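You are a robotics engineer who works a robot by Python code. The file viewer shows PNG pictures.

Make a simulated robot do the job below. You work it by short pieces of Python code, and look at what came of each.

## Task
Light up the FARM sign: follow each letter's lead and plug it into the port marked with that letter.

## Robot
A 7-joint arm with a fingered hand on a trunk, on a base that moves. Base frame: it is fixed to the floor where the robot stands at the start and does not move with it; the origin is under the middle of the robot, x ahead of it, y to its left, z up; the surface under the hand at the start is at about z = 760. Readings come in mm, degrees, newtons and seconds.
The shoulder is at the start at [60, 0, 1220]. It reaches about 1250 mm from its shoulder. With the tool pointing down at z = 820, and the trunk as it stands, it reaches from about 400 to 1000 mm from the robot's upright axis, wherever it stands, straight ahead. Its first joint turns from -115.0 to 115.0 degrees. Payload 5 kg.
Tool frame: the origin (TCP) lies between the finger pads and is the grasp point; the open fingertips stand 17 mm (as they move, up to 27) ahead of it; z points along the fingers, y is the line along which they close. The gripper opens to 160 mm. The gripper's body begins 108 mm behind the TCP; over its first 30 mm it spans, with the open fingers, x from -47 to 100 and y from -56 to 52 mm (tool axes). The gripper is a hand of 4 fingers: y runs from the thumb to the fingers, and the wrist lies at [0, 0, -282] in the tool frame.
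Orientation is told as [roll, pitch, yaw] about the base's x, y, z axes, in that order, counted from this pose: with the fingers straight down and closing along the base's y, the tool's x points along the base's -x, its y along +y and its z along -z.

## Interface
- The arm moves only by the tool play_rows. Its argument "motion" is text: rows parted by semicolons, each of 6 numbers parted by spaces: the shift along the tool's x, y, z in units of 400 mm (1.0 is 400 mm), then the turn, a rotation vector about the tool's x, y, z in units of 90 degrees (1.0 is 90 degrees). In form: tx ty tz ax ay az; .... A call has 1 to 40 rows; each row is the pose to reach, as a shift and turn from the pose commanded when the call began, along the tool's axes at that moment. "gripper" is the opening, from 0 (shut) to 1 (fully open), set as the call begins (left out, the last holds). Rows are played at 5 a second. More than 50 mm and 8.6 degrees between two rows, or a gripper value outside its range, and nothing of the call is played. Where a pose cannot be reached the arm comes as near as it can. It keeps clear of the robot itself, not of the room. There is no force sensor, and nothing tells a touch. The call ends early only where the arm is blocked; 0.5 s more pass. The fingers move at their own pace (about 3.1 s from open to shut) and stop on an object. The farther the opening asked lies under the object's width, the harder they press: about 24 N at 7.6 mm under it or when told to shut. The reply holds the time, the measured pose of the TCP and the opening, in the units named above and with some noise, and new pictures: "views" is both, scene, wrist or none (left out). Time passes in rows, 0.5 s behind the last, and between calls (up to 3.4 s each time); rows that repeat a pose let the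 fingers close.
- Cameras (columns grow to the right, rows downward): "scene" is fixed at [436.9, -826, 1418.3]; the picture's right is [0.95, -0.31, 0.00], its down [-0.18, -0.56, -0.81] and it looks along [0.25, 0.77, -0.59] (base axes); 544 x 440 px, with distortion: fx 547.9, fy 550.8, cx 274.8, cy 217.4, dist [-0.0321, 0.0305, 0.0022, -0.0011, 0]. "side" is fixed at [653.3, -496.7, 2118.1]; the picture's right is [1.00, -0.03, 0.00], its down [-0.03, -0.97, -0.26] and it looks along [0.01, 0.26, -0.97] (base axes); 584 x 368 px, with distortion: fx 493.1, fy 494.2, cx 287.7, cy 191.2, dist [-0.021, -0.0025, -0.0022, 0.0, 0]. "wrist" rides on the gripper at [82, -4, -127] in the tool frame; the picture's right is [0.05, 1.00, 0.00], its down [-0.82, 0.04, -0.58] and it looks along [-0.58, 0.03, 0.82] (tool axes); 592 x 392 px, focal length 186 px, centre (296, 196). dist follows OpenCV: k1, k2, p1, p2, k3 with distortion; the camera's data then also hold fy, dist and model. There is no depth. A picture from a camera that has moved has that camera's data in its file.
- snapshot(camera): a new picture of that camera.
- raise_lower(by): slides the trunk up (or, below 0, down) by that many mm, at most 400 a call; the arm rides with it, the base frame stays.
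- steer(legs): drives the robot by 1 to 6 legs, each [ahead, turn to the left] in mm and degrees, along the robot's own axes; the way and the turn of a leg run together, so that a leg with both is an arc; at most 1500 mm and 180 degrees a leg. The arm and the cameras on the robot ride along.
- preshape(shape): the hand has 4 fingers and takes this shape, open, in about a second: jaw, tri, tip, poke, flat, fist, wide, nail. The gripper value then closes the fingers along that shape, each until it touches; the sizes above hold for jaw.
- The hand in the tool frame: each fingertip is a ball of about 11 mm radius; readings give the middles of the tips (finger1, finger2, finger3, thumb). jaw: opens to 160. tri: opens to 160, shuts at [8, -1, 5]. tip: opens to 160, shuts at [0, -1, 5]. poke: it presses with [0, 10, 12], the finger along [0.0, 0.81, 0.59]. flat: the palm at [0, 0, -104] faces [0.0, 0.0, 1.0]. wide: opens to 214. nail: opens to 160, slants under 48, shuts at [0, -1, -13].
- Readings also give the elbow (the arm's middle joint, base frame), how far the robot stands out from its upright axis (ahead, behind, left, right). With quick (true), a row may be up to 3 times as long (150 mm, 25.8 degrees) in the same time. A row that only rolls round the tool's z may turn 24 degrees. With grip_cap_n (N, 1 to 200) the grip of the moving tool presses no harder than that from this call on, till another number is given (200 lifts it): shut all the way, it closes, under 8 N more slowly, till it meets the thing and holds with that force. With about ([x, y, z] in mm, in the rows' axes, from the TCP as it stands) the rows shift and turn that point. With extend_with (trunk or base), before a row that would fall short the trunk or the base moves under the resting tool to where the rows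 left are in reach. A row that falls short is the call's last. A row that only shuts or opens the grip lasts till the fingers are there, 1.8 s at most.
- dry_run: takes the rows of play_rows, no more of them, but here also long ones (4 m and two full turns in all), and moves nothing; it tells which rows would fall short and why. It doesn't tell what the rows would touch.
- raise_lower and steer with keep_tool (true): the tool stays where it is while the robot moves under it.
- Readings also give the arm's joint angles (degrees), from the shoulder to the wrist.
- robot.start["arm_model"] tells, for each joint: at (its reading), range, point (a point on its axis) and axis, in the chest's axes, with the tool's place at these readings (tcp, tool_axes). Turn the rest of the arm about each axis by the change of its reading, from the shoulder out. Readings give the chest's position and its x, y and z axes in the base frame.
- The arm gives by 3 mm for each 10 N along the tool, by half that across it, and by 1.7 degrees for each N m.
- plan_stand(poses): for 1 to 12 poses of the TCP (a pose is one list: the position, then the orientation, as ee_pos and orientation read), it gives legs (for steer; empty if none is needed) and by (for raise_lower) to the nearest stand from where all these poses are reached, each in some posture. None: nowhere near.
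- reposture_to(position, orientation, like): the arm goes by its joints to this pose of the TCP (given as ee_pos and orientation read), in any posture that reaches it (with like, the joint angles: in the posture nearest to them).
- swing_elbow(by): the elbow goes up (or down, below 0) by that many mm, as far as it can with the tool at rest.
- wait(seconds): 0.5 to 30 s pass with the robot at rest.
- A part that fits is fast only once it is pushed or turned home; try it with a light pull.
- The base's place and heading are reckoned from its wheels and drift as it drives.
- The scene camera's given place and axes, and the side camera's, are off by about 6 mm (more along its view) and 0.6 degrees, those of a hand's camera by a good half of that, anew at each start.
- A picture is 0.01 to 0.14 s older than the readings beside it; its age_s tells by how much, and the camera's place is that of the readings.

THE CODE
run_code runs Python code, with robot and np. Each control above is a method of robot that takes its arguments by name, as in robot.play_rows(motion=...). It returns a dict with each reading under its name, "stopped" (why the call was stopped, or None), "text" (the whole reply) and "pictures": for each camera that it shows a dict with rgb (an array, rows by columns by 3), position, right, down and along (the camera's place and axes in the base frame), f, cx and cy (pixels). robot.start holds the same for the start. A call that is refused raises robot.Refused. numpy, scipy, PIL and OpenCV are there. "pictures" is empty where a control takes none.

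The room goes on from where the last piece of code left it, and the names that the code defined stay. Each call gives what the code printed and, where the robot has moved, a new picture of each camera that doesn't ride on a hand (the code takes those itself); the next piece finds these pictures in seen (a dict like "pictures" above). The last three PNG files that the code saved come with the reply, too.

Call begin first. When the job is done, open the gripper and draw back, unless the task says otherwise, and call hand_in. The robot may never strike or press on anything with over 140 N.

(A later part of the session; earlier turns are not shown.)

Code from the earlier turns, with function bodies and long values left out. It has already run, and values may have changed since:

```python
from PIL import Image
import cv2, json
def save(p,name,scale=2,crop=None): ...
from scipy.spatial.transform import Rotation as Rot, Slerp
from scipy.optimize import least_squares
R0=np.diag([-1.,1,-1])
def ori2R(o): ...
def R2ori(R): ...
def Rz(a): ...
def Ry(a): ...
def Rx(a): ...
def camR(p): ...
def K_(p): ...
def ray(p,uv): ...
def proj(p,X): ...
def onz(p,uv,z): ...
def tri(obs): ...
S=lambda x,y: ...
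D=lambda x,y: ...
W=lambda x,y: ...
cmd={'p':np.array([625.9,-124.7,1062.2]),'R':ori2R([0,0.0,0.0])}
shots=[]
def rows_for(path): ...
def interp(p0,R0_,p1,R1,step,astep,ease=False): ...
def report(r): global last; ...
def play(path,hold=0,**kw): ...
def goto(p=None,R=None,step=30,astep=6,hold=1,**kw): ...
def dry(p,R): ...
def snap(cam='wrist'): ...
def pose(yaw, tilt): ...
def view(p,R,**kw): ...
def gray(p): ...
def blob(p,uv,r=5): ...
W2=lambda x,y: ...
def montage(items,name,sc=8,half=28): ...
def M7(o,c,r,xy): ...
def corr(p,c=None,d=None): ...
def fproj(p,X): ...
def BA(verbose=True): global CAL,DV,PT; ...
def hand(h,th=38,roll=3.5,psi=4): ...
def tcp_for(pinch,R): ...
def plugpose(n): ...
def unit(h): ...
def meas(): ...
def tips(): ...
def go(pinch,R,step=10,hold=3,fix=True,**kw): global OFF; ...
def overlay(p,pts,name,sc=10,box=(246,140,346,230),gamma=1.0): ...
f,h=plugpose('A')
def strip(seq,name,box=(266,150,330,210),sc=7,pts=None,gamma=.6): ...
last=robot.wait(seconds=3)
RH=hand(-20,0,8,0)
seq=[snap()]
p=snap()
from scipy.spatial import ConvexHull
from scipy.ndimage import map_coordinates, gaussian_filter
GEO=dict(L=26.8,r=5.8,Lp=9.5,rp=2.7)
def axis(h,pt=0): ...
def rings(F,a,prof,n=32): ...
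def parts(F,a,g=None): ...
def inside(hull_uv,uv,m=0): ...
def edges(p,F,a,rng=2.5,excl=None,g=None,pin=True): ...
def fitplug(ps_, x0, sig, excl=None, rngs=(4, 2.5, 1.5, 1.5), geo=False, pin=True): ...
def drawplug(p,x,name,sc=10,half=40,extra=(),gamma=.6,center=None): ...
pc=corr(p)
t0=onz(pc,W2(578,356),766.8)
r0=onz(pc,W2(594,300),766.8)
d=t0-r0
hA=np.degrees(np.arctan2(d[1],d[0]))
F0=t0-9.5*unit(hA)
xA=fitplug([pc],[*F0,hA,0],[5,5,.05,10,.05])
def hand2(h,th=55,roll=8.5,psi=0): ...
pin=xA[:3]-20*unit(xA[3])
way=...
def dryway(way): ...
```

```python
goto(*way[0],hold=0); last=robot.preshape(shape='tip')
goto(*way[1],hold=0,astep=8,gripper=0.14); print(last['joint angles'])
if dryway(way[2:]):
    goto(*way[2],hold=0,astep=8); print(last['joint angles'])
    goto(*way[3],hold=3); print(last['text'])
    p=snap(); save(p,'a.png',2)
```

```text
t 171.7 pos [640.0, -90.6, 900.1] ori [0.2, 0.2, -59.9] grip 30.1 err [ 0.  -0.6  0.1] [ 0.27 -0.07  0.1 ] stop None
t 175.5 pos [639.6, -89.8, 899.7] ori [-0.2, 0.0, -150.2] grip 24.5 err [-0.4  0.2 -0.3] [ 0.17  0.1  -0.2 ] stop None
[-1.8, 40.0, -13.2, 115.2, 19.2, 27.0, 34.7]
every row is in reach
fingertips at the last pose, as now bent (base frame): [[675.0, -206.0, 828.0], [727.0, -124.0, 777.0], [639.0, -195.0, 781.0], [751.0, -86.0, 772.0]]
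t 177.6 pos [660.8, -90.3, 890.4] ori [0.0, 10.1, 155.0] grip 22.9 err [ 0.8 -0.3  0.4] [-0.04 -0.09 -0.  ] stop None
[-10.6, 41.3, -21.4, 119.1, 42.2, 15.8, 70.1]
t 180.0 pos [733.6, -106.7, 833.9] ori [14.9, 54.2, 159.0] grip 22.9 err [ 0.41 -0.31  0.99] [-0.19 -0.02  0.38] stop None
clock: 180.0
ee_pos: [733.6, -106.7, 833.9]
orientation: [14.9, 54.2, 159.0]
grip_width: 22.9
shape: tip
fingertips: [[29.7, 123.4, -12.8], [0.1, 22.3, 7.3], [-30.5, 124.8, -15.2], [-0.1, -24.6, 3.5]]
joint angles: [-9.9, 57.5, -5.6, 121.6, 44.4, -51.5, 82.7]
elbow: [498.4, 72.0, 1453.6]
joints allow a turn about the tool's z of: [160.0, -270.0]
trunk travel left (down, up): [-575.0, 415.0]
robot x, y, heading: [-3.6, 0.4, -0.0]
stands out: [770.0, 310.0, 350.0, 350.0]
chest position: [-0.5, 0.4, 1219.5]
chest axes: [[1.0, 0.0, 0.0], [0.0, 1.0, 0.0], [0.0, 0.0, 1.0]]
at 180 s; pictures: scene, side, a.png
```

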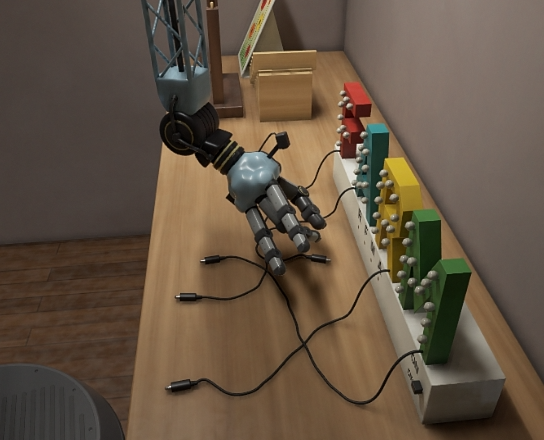

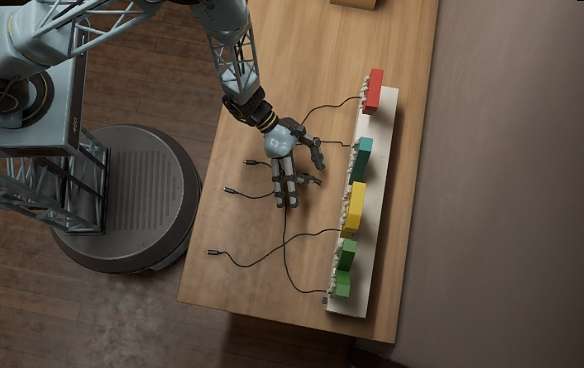

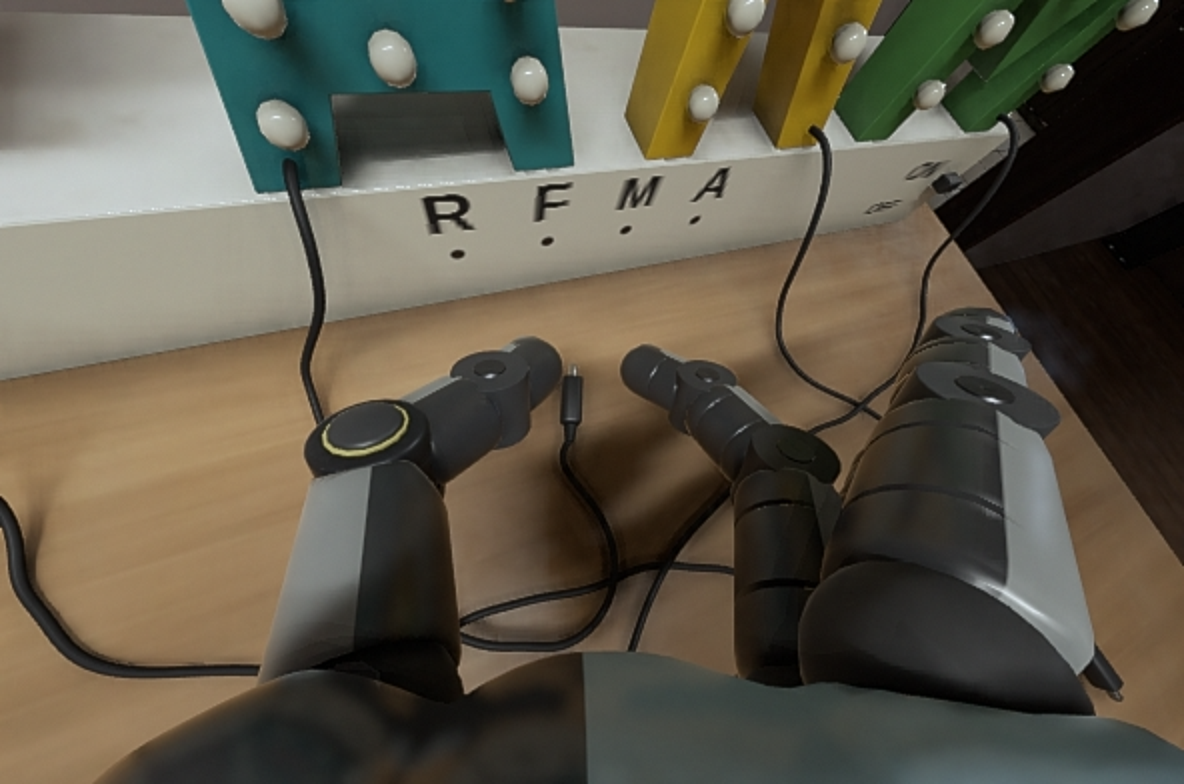

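```python
ONT=[5,5,.05,10,.05]
xA=fitplug([corr(p)],xA,ONT)
RH=hand2(xA[3],57,5.6)
pin=xA[:3]-21*unit(xA[3])
pin[2]=795; go(pin,RH,step=10)
p=snap(); xA=fitplug([corr(p)],xA,ONT); im0=drawplug(corr(p),xA,'a.png',sc=7)
pin=xA[:3]-21*unit(xA[3])
pin[2]=779; go(pin,RH,step=6); print(tips()[:,2])
for z in (776,774.5,773):
    pin[2]=z; go(pin,RH,step=3,fix=False); print(tips()[:,2])
p=snap(); im1=drawplug(corr(p),xA,'a.png',sc=7)
Image.fromarray(np.hstack([im0,im1])).save('a.png')
```

```text
fit [ 754.51 -122.01  766.81  -34.33   -0.  ] n [60] rms px 0.26841994283577436
t 181.5 pos [733.8, -107.1, 797.5] ori [10.2, 56.5, 154.4] grip 22.9 err [0.75 1.04 0.61] [0.04 0.07 0.19] stop None
  pinch err [ 0.38  1.28 -0.24] OFF [0.64 0.66 0.68]
fit [ 754.49 -121.7   766.82  -32.53   -0.01] n [71] rms px 0.2765589927216035
t 182.8 pos [732.0, -109.1, 782.3] ori [10.2, 56.5, 154.4] grip 22.9 err [-0.39  0.18  1.24] [0.04 0.07 0.19] stop None
  pinch err [-1.03 -0.48  0.56] OFF [-0.08  0.32  1.07]
[826.08 780.6  777.32 777.91]
t 183.9 pos [732.7, -108.1, 779.7] ori [10.2, 56.5, 154.4] grip 22.9 err [-0.42  0.84  2.02] [0.04 0.07 0.19] stop None
  pinch err [-0.33  0.52  0.96] OFF [-0.08  0.32  1.07]
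[823.48 778.   774.72 775.31]
t 184.9 pos [733.0, -107.1, 778.5] ori [9.8, 56.6, 154.2] grip 21.3 err [-0.12  1.84  2.32] [ 0.19 -0.11  0.32] stop None
  pinch err [-0.03  1.52  1.26] OFF [-0.08  0.32  1.07]
[821.8  776.71 772.98 774.21]
t 185.7 pos [733.1, -107.1, 778.3] ori [9.5, 56.9, 153.9] grip 21.4 err [-0.02  1.84  3.62] [ 0.21 -0.46  0.27] stop None
  pinch err [0.07 1.52 2.56] OFF [-0.08  0.32  1.07]
[821.2  776.46 772.19 774.11]
at 186 s; pictures: scene, side, a.png
```

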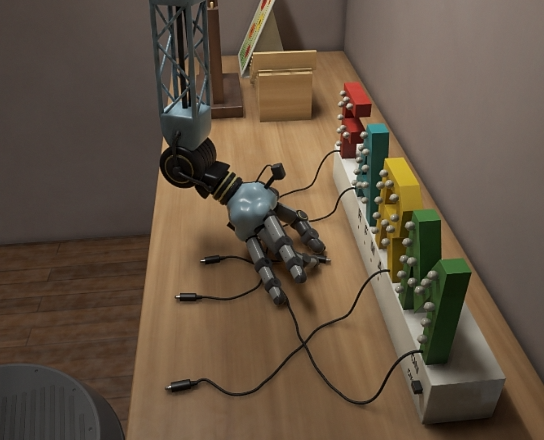

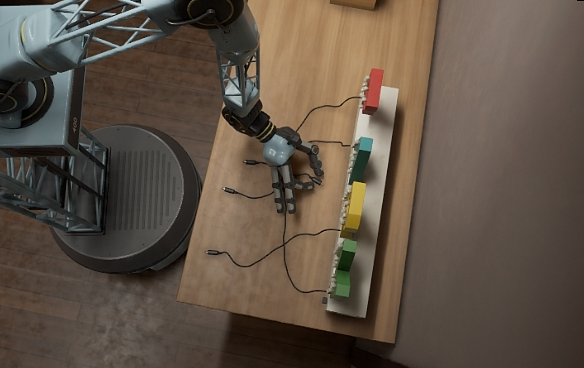

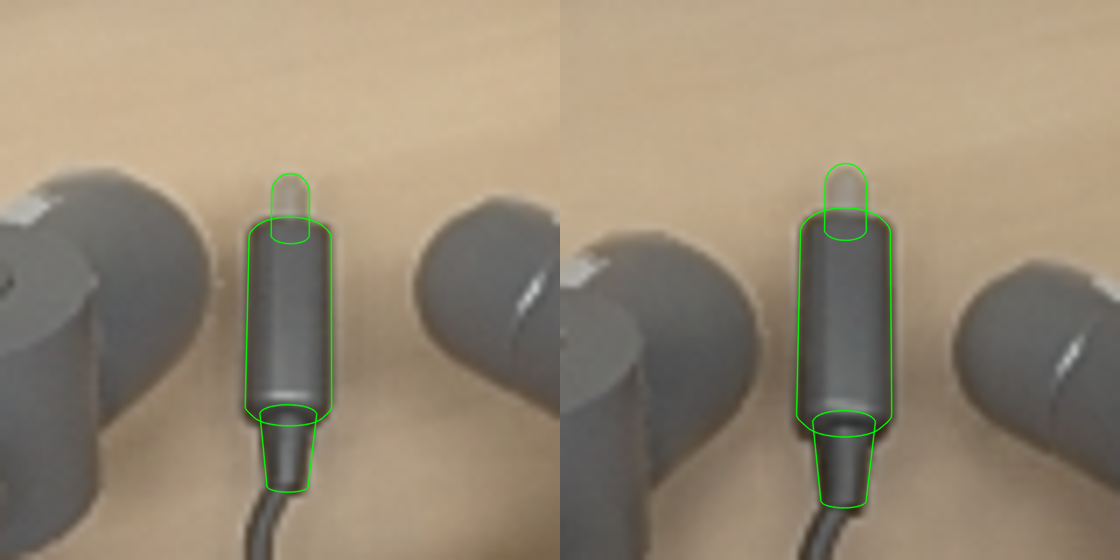

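```python
seq=[snap()]
goto(gripper=0.02,hold=4); print(last['fingertips']); seq.append(snap())
RH2=hand2(xA[3],57,10)
pin[2]=779; go(pin,RH2,step=2,fix=False); print(last['fingertips']); seq.append(snap())
pin[2]=792; go(pin,RH2,step=4,fix=False); print(last['fingertips']); seq.append(snap())
strip(seq,'t.png',box=(266,145,330,215))
```

```text
t 187.8 pos [734.1, -108.8, 778.3] ori [11.1, 56.6, 155.1] grip 5.7 err [0.98 0.14 3.62] [-0.45  0.19  0.14] stop None
[[29.5, 112.6, -5.4], [0.0, 8.1, 4.3], [-30.0, 114.8, -7.2], [0.2, -14.4, 3.5]]
t 189.7 pos [733.1, -107.0, 781.6] ori [17.8, 55.8, 162.3] grip 3.3 err [-0.08  1.88  0.88] [ 0.04 -0.14 -0.02] stop None
  pinch err [ 0.01  1.56 -0.18] OFF [-0.08  0.32  1.07]
[[30.6, 112.4, -5.3], [-0.8, 6.8, 5.1], [-30.5, 112.7, -4.7], [-0.1, -13.9, 2.3]]
t 191.3 pos [734.1, -109.3, 794.1] ori [17.8, 55.8, 162.3] grip 2.6 err [ 0.92 -0.42  0.38] [ 0.04 -0.14 -0.02] stop None
  pinch err [ 1.01 -0.74 -0.68] OFF [-0.08  0.32  1.07]
[[30.2, 124.9, -14.8], [0.6, 11.9, 5.3], [-30.3, 124.4, -15.3], [-0.5, -13.8, 4.0]]
at 191 s; pictures: scene, side, t.png
```

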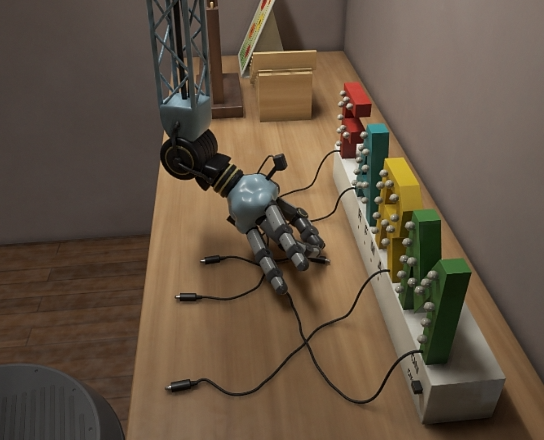

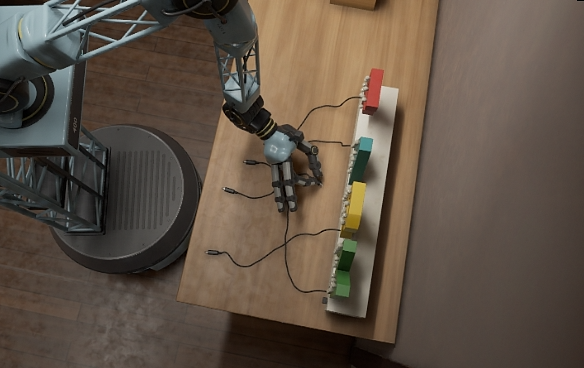

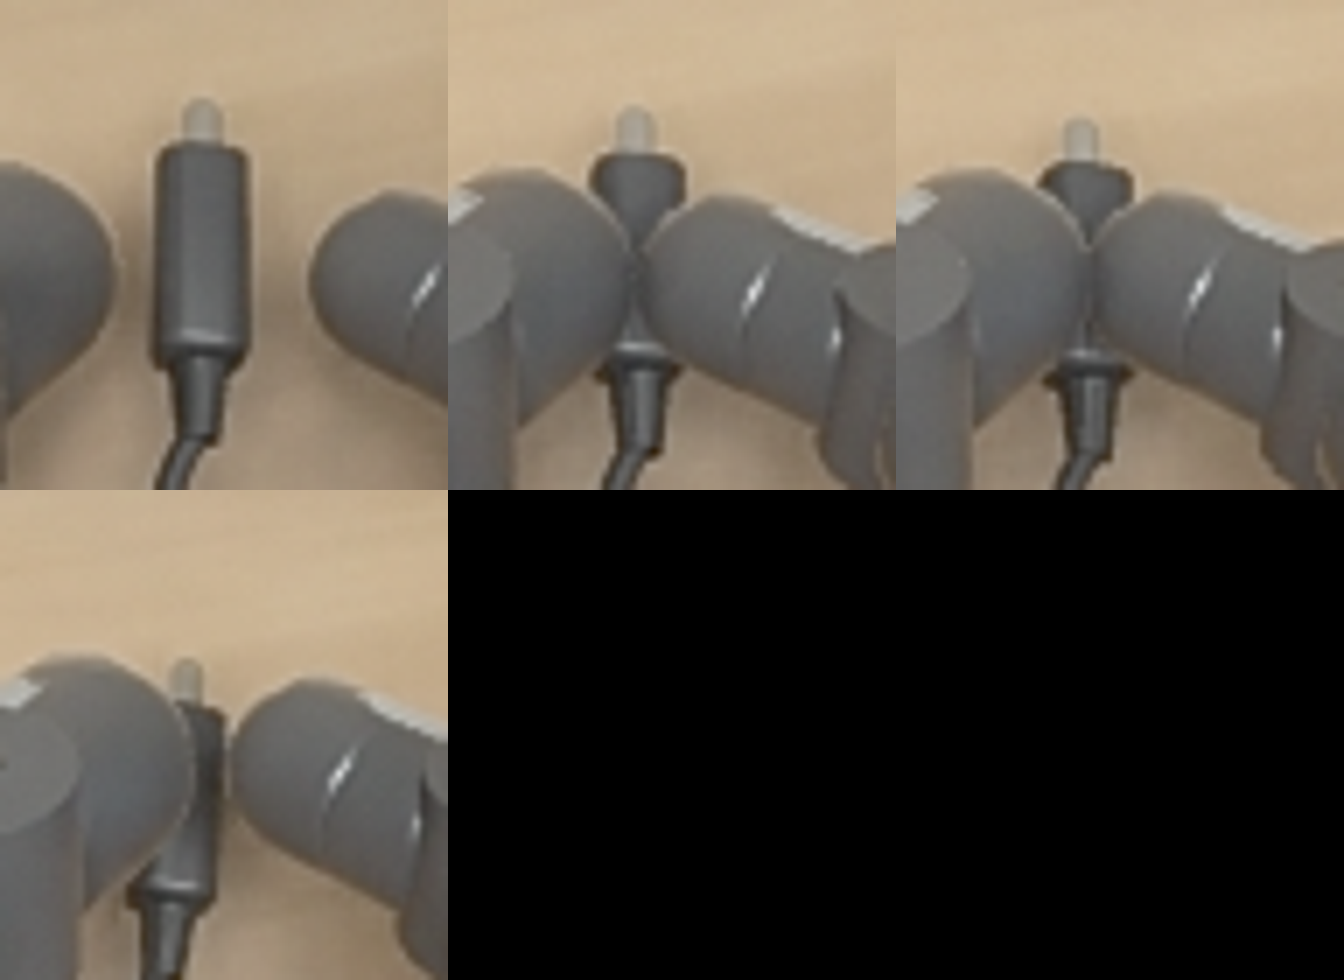

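```python
pin[2]=830; go(pin,RH2,step=10,gripper=0.14,hold=0)
tcp=cmd['p'].copy()
last=robot.preshape(shape='nail'); goto(gripper=0.13,hold=13)
PIN=np.array([0,-0.7,-13.])
p=snap(); xA=fitplug([corr(p)],xA,ONT,rngs=(5,4,2.5,1.5,1.5)); im0=drawplug(corr(p),xA,'a.png',sc=7)
RH=hand2(xA[3],50,8.7)
pin=xA[:3]-27*unit(xA[3]); pin[2]=795; go(pin,RH,step=10)
p=snap(); xA=fitplug([corr(p)],xA,ONT); im1=drawplug(corr(p),xA,'a.png',sc=7)
Image.fromarray(np.hstack([im0,im1])).save('a.png'); print(tips())
```

```text
t 192.5 pos [732.8, -109.6, 833.6] ori [17.8, 55.8, 162.3] grip 21.2 err [-0.38 -0.72  1.88] [ 0.04 -0.14 -0.02] stop None
  pinch err [-0.29 -1.04  0.82] OFF [-0.29 -0.41  1.64]
t 199.2 pos [733.1, -109.7, 833.1] ori [17.8, 55.8, 162.3] grip 21.1 err [-0.08 -0.82  1.38] [ 0.04 -0.14 -0.02] stop None
fit [ 752.21 -122.75  766.82  -34.7    -0.01] n [54] rms px 0.4150050411653815
t 200.9 pos [738.9, -112.8, 786.8] ori [13.1, 49.5, 155.5] grip 21.1 err [1.53 1.45 1.59] [ 0.06 -0.33  0.2 ] stop None
  pinch err [ 1.82  1.85 -0.05] OFF [0.98 0.89 1.61]
fit [ 752.93 -123.16  766.83  -33.46   -0.01] n [80] rms px 0.29282817440503567
[[ 680.06 -214.53  835.82]
 [ 719.81 -123.25  797.54]
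 [ 645.17 -197.51  790.32]
 [ 744.45  -85.61  791.33]]
at 201 s; pictures: scene, side, a.png
```

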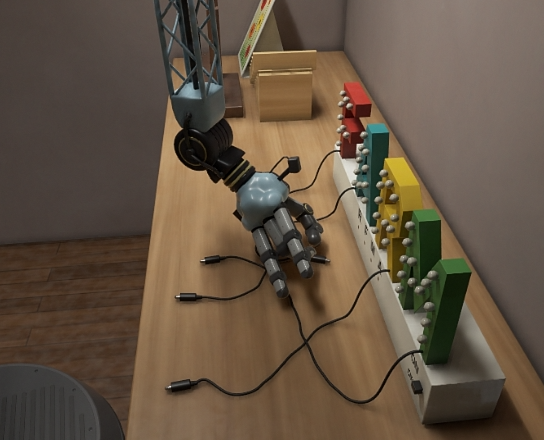

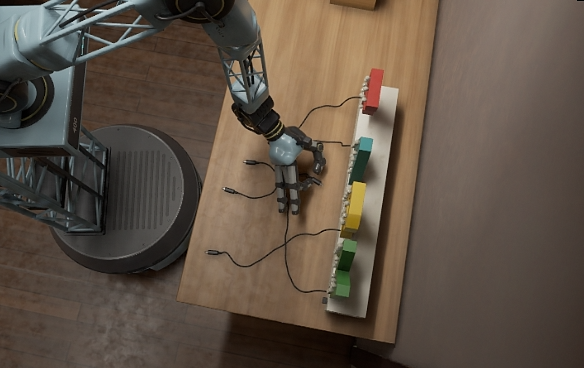

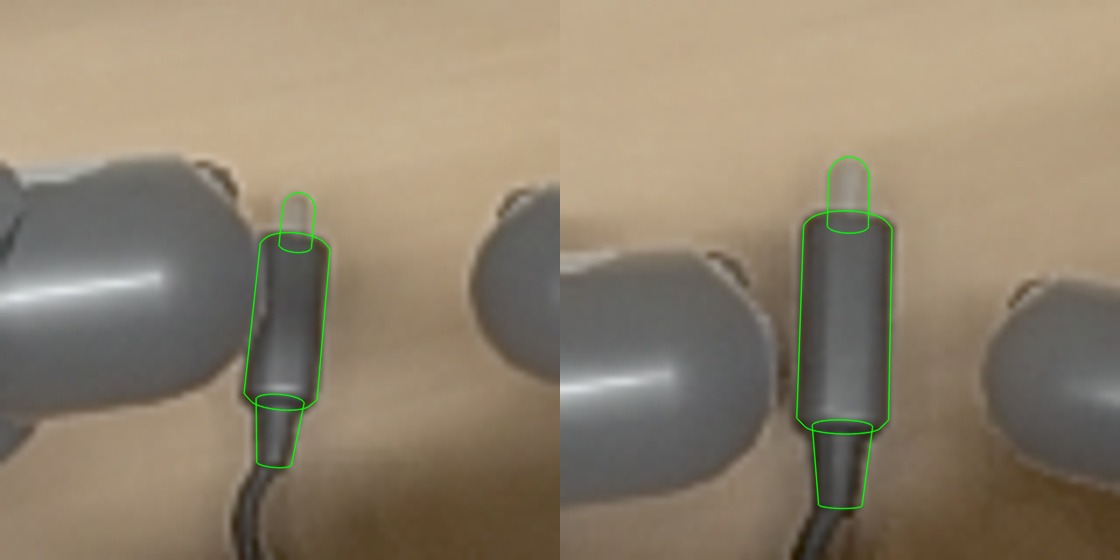

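```python
def left(h): return unit(h+90)
pin=xA[:3]-27*unit(xA[3])+1.2*left(xA[3])
pin[2]=780; go(pin,RH,step=6); print(tips()[:,2])
for z in (776.5,775,773.8):
    pin[2]=z; go(pin,RH,step=3,fix=False); print(tips()[:,2])
seq=[snap()]
goto(gripper=0.025,hold=4); print(last['fingertips']); seq.append(snap())
pin[2]=779; go(pin,RH,step=2,fix=False); print(last['fingertips']); seq.append(snap())
pin[2]=792; go(pin,RH,step=4,fix=False); print(last['fingertips']); seq.append(snap())
strip(seq,'t.png',box=(266,148,330,218))
```

```text
t 202.2 pos [737.3, -114.4, 771.4] ori [13.1, 49.5, 155.5] grip 21.1 err [0.14 1.04 1.16] [ 0.06 -0.33  0.2 ] stop None
  pinch err [-0.84  0.15 -0.45] OFF [0.39 1.   1.3 ]
[820.42 782.14 774.92 775.93]
t 203.3 pos [736.7, -115.3, 768.5] ori [13.1, 49.5, 155.5] grip 21.1 err [-1.05  0.25  1.45] [ 0.06 -0.33  0.2 ] stop None
  pinch err [-1.44 -0.75  0.15] OFF [0.39 1.   1.3 ]
[817.52 779.24 772.02 773.03]
t 204.2 pos [737.6, -114.8, 767.9] ori [12.8, 49.4, 155.3] grip 21.0 err [-0.15  0.75  2.35] [ 0.28 -0.32  0.23] stop None
  pinch err [-0.54 -0.25  1.05] OFF [0.39 1.   1.3 ]
[816.54 778.6  771.12 773.96]
t 205.1 pos [737.7, -113.5, 767.6] ori [12.8, 49.4, 155.2] grip 20.5 err [-0.05  2.05  3.25] [ 0.28 -0.32  0.13] stop None
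  pinch err [-0.44  1.05  1.95] OFF [0.39 1.   1.3 ]
[816.24 778.3  770.82 773.95]
t 207.4 pos [738.6, -115.0, 768.3] ori [14.7, 48.9, 156.7] grip 3.7 err [0.85 0.55 3.95] [-0.65  0.64  0.19] stop None
[[30.3, 110.8, -2.7], [0.3, 11.7, -11.6], [-30.5, 116.0, -6.9], [0.3, -15.7, -14.5]]
t 208.9 pos [737.7, -114.7, 770.7] ori [13.4, 49.4, 155.6] grip 3.9 err [-0.05  0.85  1.15] [-0.08 -0.16  0.08] stop None
  pinch err [-0.44 -0.15 -0.15] OFF [0.39 1.   1.3 ]
[[30.0, 119.0, -9.8], [0.3, 11.7, -11.6], [-30.7, 120.7, -12.4], [0.0, -16.3, -12.5]]
t 210.7 pos [737.8, -113.4, 783.3] ori [13.4, 49.4, 155.6] grip 4.4 err [0.05 2.15 0.75] [-0.08 -0.16  0.08] stop None
  pinch err [-0.34  1.15 -0.55] OFF [0.39 1.   1.3 ]
[[29.6, 122.9, -12.4], [0.7, 12.5, -12.2], [-29.7, 124.7, -14.7], [0.3, -15.1, -14.2]]
at 211 s; pictures: scene, side, t.png
```

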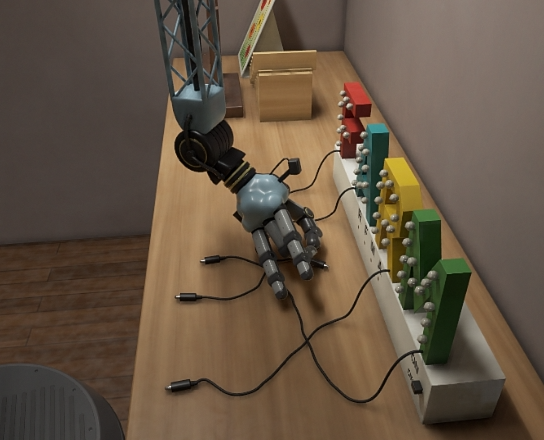

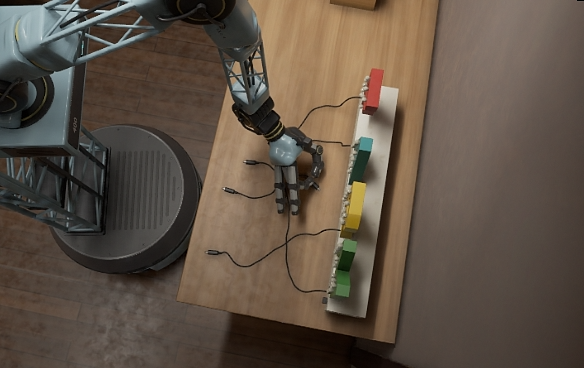

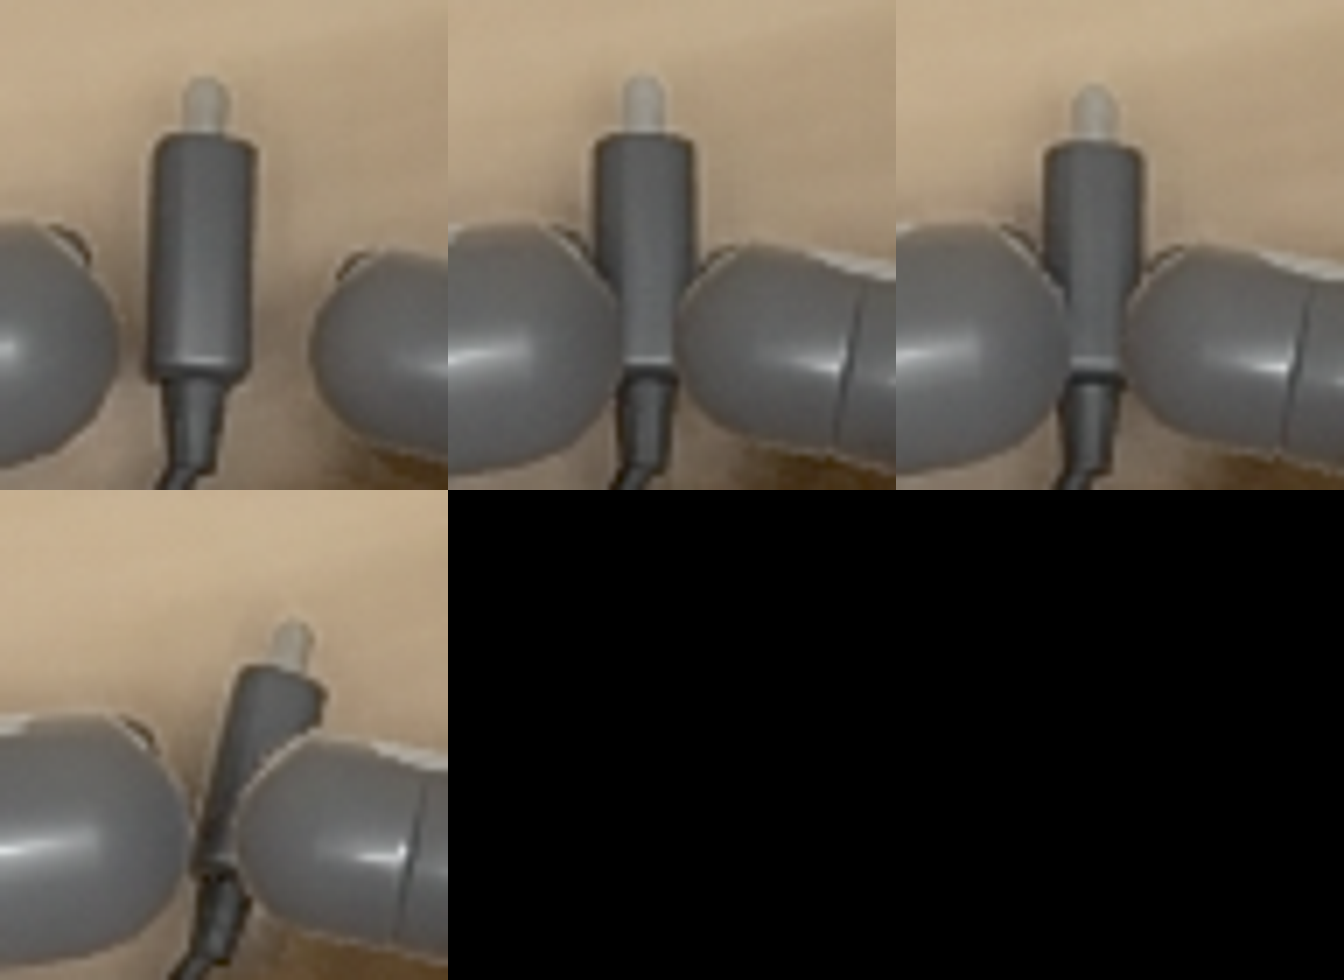

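```python
def guess(p,uv_tip,uv_rear,z=766.8):
    pc=corr(p); t0=onz(pc,uv_tip,z); r0=onz(pc,uv_rear,z); d=t0-r0; h=np.degrees(np.arctan2(d[1],d[0]))
    return np.array([*(t0-9.5*unit(h)),h,0])
x0=guess(seq[-1],(266+297/7,148+(618-490)/7),(266+228/7,148+(872-490)/7)); print(x0)
pin[2]=800; go(pin,RH,step=6,gripper=0.14)
p=snap(); xA=fitplug([corr(p)],x0,ONT,rngs=(3,2,1.5)); 
RH=hand2(xA[3],50,8.7)
pin=xA[:3]-27*unit(xA[3])+1.2*left(xA[3]); pin[2]=788; go(pin,RH,step=6)
p=snap(); xA=fitplug([corr(p)],xA,ONT,rngs=(3,2,1.5)); im0=drawplug(corr(p),xA,'a.png',sc=7); print(tips())
```

```text
[ 746.36 -136.2   766.8   -47.92    0.  ]
t 211.8 pos [737.4, -115.0, 791.2] ori [13.4, 49.4, 155.7] grip 20.3 err [-0.35  0.55  0.65] [-0.08 -0.16  0.18] stop None
  pinch err [-0.74 -0.45 -0.65] OFF [-0.13  0.69  0.84]
fit [ 745.77 -136.76  766.81  -48.24   -0.  ] n [70] rms px 0.3229466578399622
t 213.1 pos [732.8, -125.6, 779.7] ori [13.0, 49.3, 141.7] grip 20.5 err [-1.18 -0.36  0.7 ] [ 0.15 -0.22  0.02] stop None
  pinch err [-1.06 -1.04 -0.15] OFF [-0.87 -0.04  0.74]
fit [ 744.81 -134.53  766.83  -46.76   -0.  ] n [82] rms px 0.27916197963244055
[[ 652.73 -210.85  827.74]
 [ 711.37 -132.16  791.07]
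 [ 619.13 -186.44  784.82]
 [ 744.45 -100.67  784.6 ]]
at 213 s; pictures: scene, side, a.png
```

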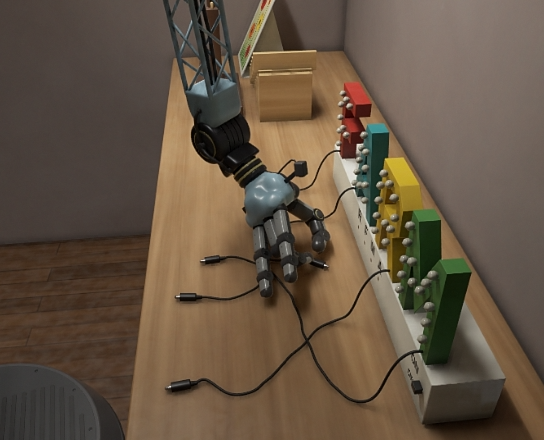

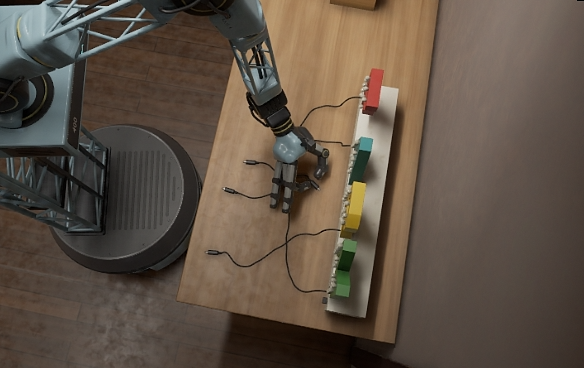

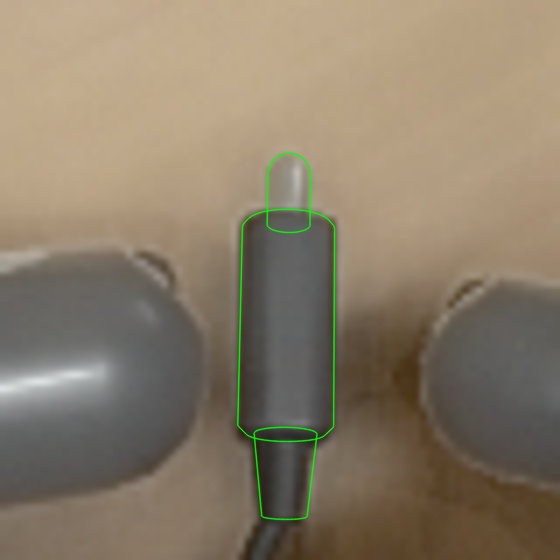

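```python
OFF=np.array([-0.3,0.4,1.0])
RH=hand2(xA[3],50,8.7)
pin=xA[:3]-27*unit(xA[3])+1.2*left(xA[3])
for z in (777,774.3):
    pin[2]=z; go(pin,RH,step=4,fix=False); print(tips()[:,2])
seq=[snap()]
goto(gripper=0.0,hold=4); print(last['fingertips']); seq.append(snap())
pin[2]=779; go(pin,RH,step=2,fix=False); print(last['fingertips']); seq.append(snap())
pin[2]=795; go(pin,RH,step=4,fix=False); print(last['fingertips']); seq.append(snap())
strip(seq,'t.png',box=(266,148,330,218))
```

```text
t 214.4 pos [732.7, -122.4, 769.0] ori [13.1, 49.3, 143.3] grip 20.5 err [-0.19  0.63  1.15] [ 0.1  -0.18  0.07] stop None
  pinch err [0.11 0.23 0.15] OFF [-0.3  0.4  1. ]
[817.18 780.39 774.25 773.87]
t 215.3 pos [733.4, -121.5, 767.8] ori [12.9, 49.4, 143.2] grip 20.7 err [0.51 1.53 2.65] [ 0.15 -0.33  0.12] stop None
  pinch err [0.81 1.13 1.65] OFF [-0.3  0.4  1. ]
[815.69 779.12 772.69 772.72]
t 217.5 pos [731.0, -123.4, 768.1] ori [14.4, 48.9, 144.2] grip 2.2 err [-1.89 -0.37  2.95] [-0.34  0.65 -0.02] stop None
[[30.7, 99.9, 3.1], [-0.5, 11.8, -11.2], [-29.7, 116.3, -8.7], [0.0, -16.1, -13.9]]
t 218.8 pos [732.3, -122.5, 772.1] ori [14.2, 49.0, 144.1] grip 2.2 err [-0.59  0.53  2.25] [-0.3   0.49  0.03] stop None
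  pinch err [-0.29  0.13  1.25] OFF [-0.3  0.4  1. ]
[[30.1, 94.3, 5.0], [-0.5, 11.8, -11.2], [-30.7, 111.2, -4.3], [0.0, -16.1, -13.9]]
t 220.7 pos [732.3, -122.9, 785.6] ori [13.3, 49.2, 143.5] grip 3.3 err [-0.59  0.13 -0.25] [ 0.06 -0.02  0.11] stop None
  pinch err [-0.29 -0.27 -1.25] OFF [-0.3  0.4  1. ]
[[30.5, 94.7, 4.8], [-0.5, 11.8, -11.2], [-29.7, 98.2, 3.5], [0.0, -16.1, -13.9]]
at 221 s; pictures: scene, side, t.png
```

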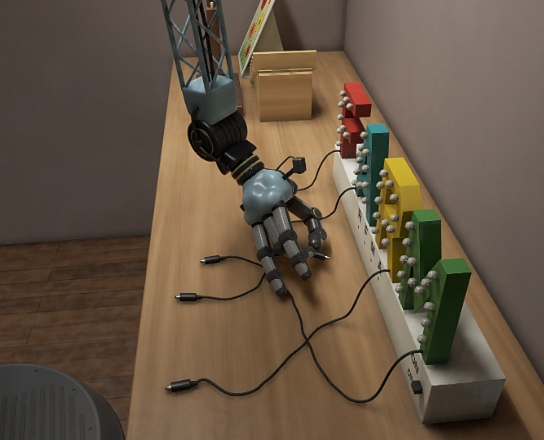

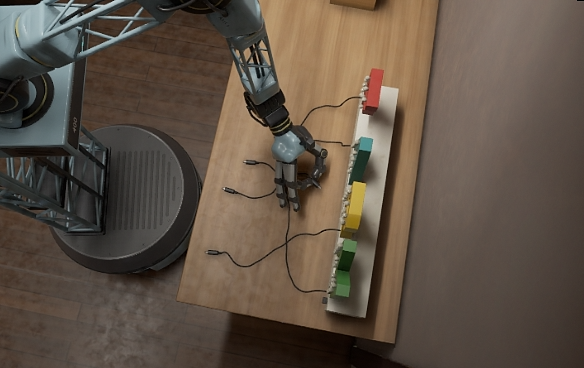

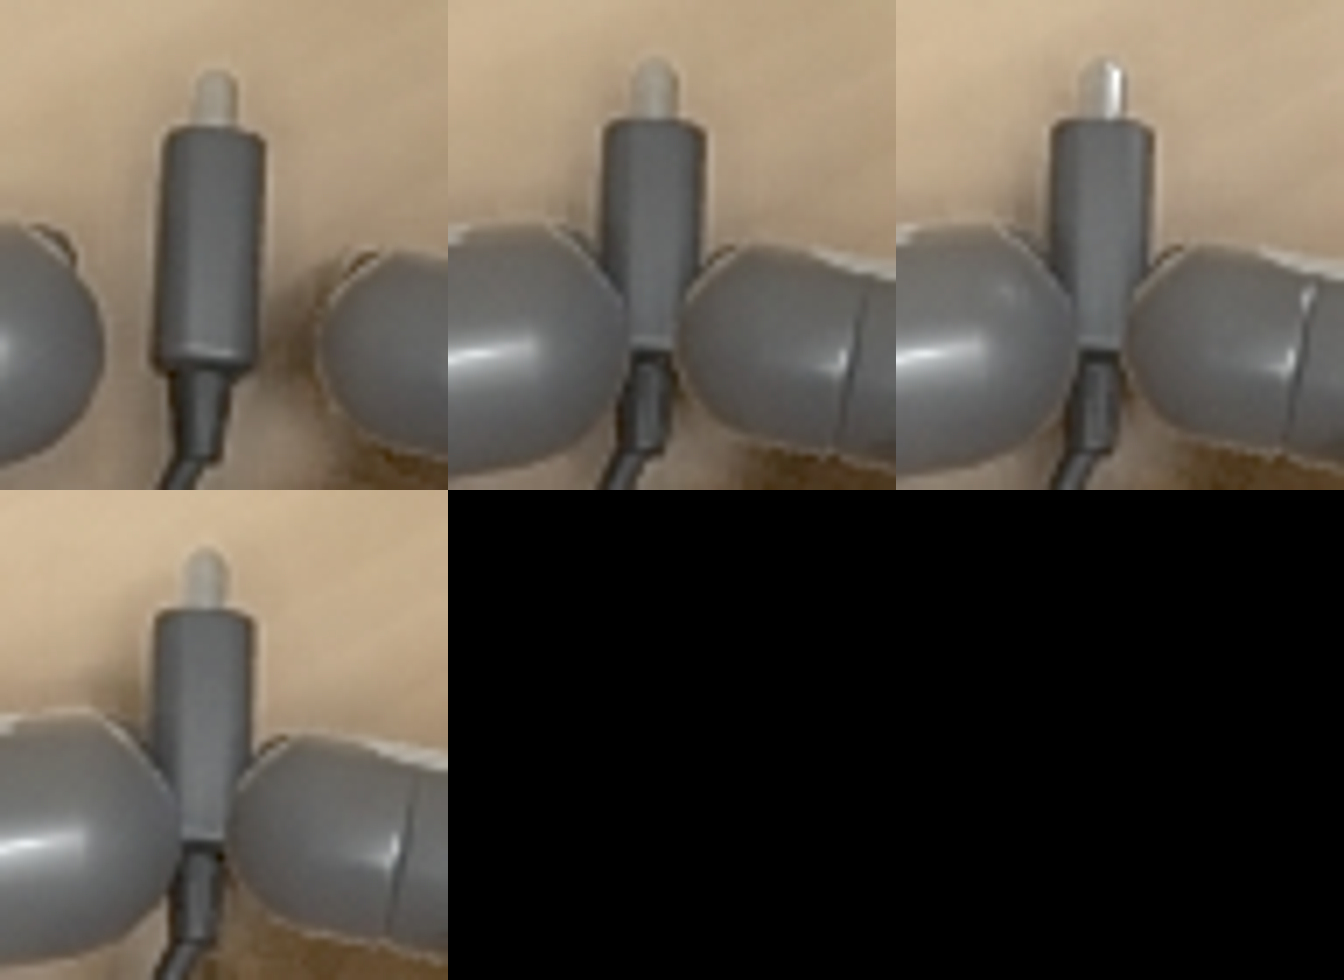

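```python
seq=[snap()]
for cap in (8,5):
    goto(gripper=0.0,grip_cap_n=cap,hold=12); print(cap,last['fingertips']); seq.append(snap())
strip(seq,'t.png',box=(266,148,330,218))
```

```text
t 223.4 pos [732.3, -122.9, 785.6] ori [13.3, 49.2, 143.5] grip 3.9 err [-0.59  0.13 -0.25] [ 0.06 -0.02  0.11] stop None
8 [[29.8, 105.3, -0.9], [-0.5, 11.8, -11.2], [-30.2, 106.8, -0.8], [0.0, -16.1, -13.9]]
t 226.1 pos [732.3, -122.9, 785.6] ori [13.3, 49.2, 143.5] grip 4.2 err [-0.59  0.13 -0.25] [ 0.06 -0.02  0.11] stop None
5 [[29.7, 110.7, -3.5], [0.3, 11.6, -11.1], [-30.2, 110.3, -3.1], [0.0, -16.1, -13.9]]
at 226 s; pictures: scene, side, t.png
```

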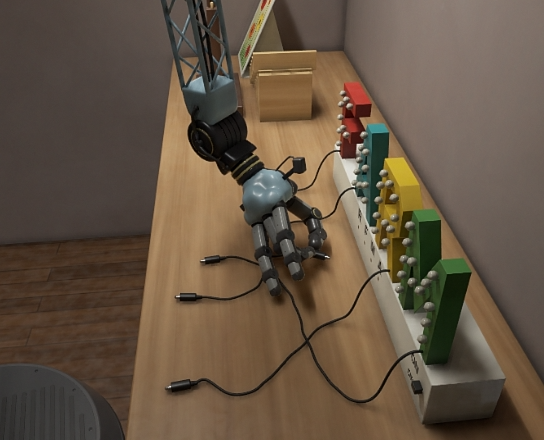

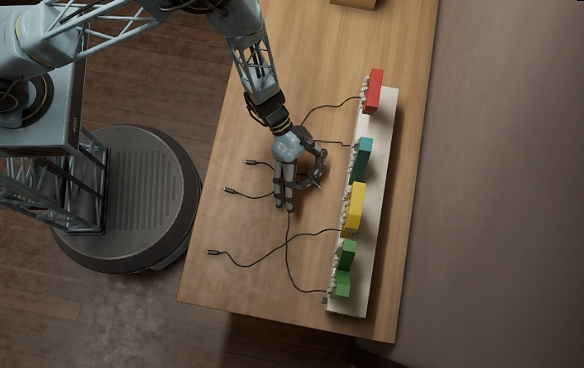

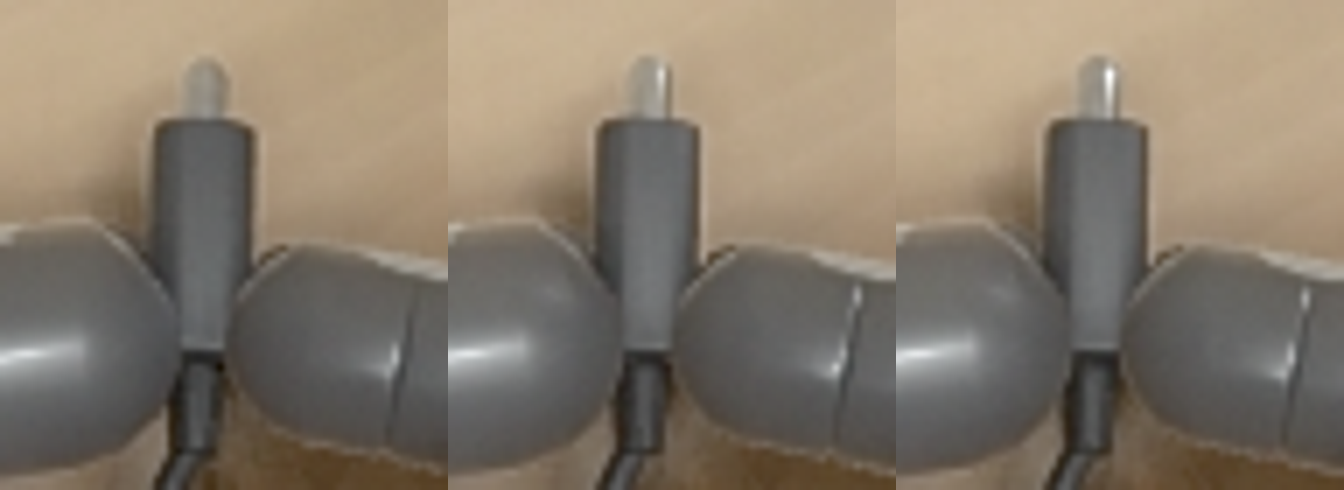

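```python
goto(gripper=0.0,grip_cap_n=10,hold=4)
# mean camera pose in the tool frame
good=[s for s in shots if 'ee' in s]
CP=np.median([s['eR'].T@(s['position']-s['ee']) for s in good],0)
CR=Rot.from_matrix([s['eR'].T@camR(s) for s in good]).mean().as_matrix()
print(CP,np.std([s['eR'].T@(s['position']-s['ee']) for s in good],0))
def camat(p,tp,tR):
    q=dict(p); Rc=tR@CR; q.update(position=tp+tR@CP,right=Rc[:,0],down=Rc[:,1],along=Rc[:,2]); return corr(q)
def inhand(p,Rref,x0,sig,rngs=(3,2,1.5,1.5),name='a.png',**kw):
    # plug pose in a frame with origin at the pinch, hand at Rref (plug nominally along +x)
    pc=camat(p,-Rref@PIN,Rref)
    balls=np.array(last['fingertips'])[[1,3]]@Rref.T-Rref@PIN; buv=fproj(pc,balls)
    ex=lambda uv:(np.linalg.norm(uv-buv[0])<16.5) or (np.linalg.norm(uv-buv[1])<19.5)
    x=fitplug([pc],x0,sig,excl=ex,rngs=rngs,**kw); im=drawplug(pc,x,name,sc=8)
    return x,im
Rref=hand2(0,50,8.7)
p=snap()
for sig in ([3,3,.05,4,.05],[3,3,2,4,3]):
    xh,im=inhand(p,Rref,[28,-1.2,-9,0,0],sig,pin=False)
xh,im=inhand(p,Rref,[28,-1.2,-9,0,0],[3,3,.05,4,.05],pin=False)
ports=np.array([PT['port'+n] for n in 'RFMA']); d=ports[0]-ports[3]; HS=np.degrees(np.arctan2(d[1],d[0]))-90; print(HS,np.linalg.norm(d)/3)
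NS=unit(HS); LS=left(HS); UP=np.array([0,0,1.])
def place(tip,h,xh,pitch=0,roll=0):
    # hand pose that brings the pin tip to 'tip' with the plug at heading h
    a=axis(*xh[3:5]); Q=Rz(h)@Ry(-pitch)@Rx(-roll)@Ry(xh[4])@Rz(-xh[3])
    return tip-Q@(xh[:3]+GEO['Lp']*a),Q@Rref
pin[2]=825; go(pin,RH,step=8,hold=0,fix=False)
pn,Rn=place(PT['portA']-70*NS+15*UP,HS-5,xh); go(pn,Rn,step=12,hold=0,fix=False)
pn,Rn=place(PT['portA']-25*NS,HS-5,xh); go(pn,Rn,step=8); print(last['fingertips'])
p=snap(); save(p,'b.png',2); q=snap('scene'); save(q,'c.png',7,(290,190,440,330))
```

```text
t 227.3 pos [732.3, -122.9, 785.6] ori [13.3, 49.2, 143.5] grip 3.4 err [-0.59  0.13 -0.25] [ 0.06 -0.02  0.11] stop None
[  82.16   -4.41 -127.78] [1.07 1.08 0.87]
fit [28.83 -0.28 -8.99  2.69 -0.  ] n [41] rms px 0.35397543550859706
fit [25.63  0.76 -2.13  1.82  0.44] n [40] rms px 0.07769722294713968
fit [28.83 -0.28 -8.99  2.69 -0.  ] n [41] rms px 0.35397543550859706
-12.060846645386903 48.22362359676038
t 228.5 pos [732.3, -122.9, 816.9] ori [13.3, 49.2, 143.5] grip 3.4 err [-0.59  0.13  1.05] [ 0.06 -0.02  0.11] stop None
  pinch err [-0.29 -0.27  0.05] OFF [-0.3  0.4  1. ]
t 230.6 pos [707.4, -210.5, 818.3] ori [13.6, 49.1, 170.7] grip 3.4 err [0.49 0.51 1.71] [-0.12  0.14  0.08] stop None
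  pinch err [0.79 0.11 0.71] OFF [-0.3  0.4  1. ]
t 232.5 pos [750.8, -219.6, 801.8] ori [13.6, 49.1, 170.6] grip 3.8 err [-0.12  0.81  0.21] [-0.11  0.14 -0.02] stop None
  pinch err [ 0.18  0.41 -0.79] OFF [-0.17  0.69  0.45]
[[31.0, 101.8, 0.8], [-0.2, 12.3, -10.9], [-29.9, 101.8, 0.3], [0.0, -16.1, -13.9]]
at 233 s; pictures: scene, side, a.png, b.png, c.png
```

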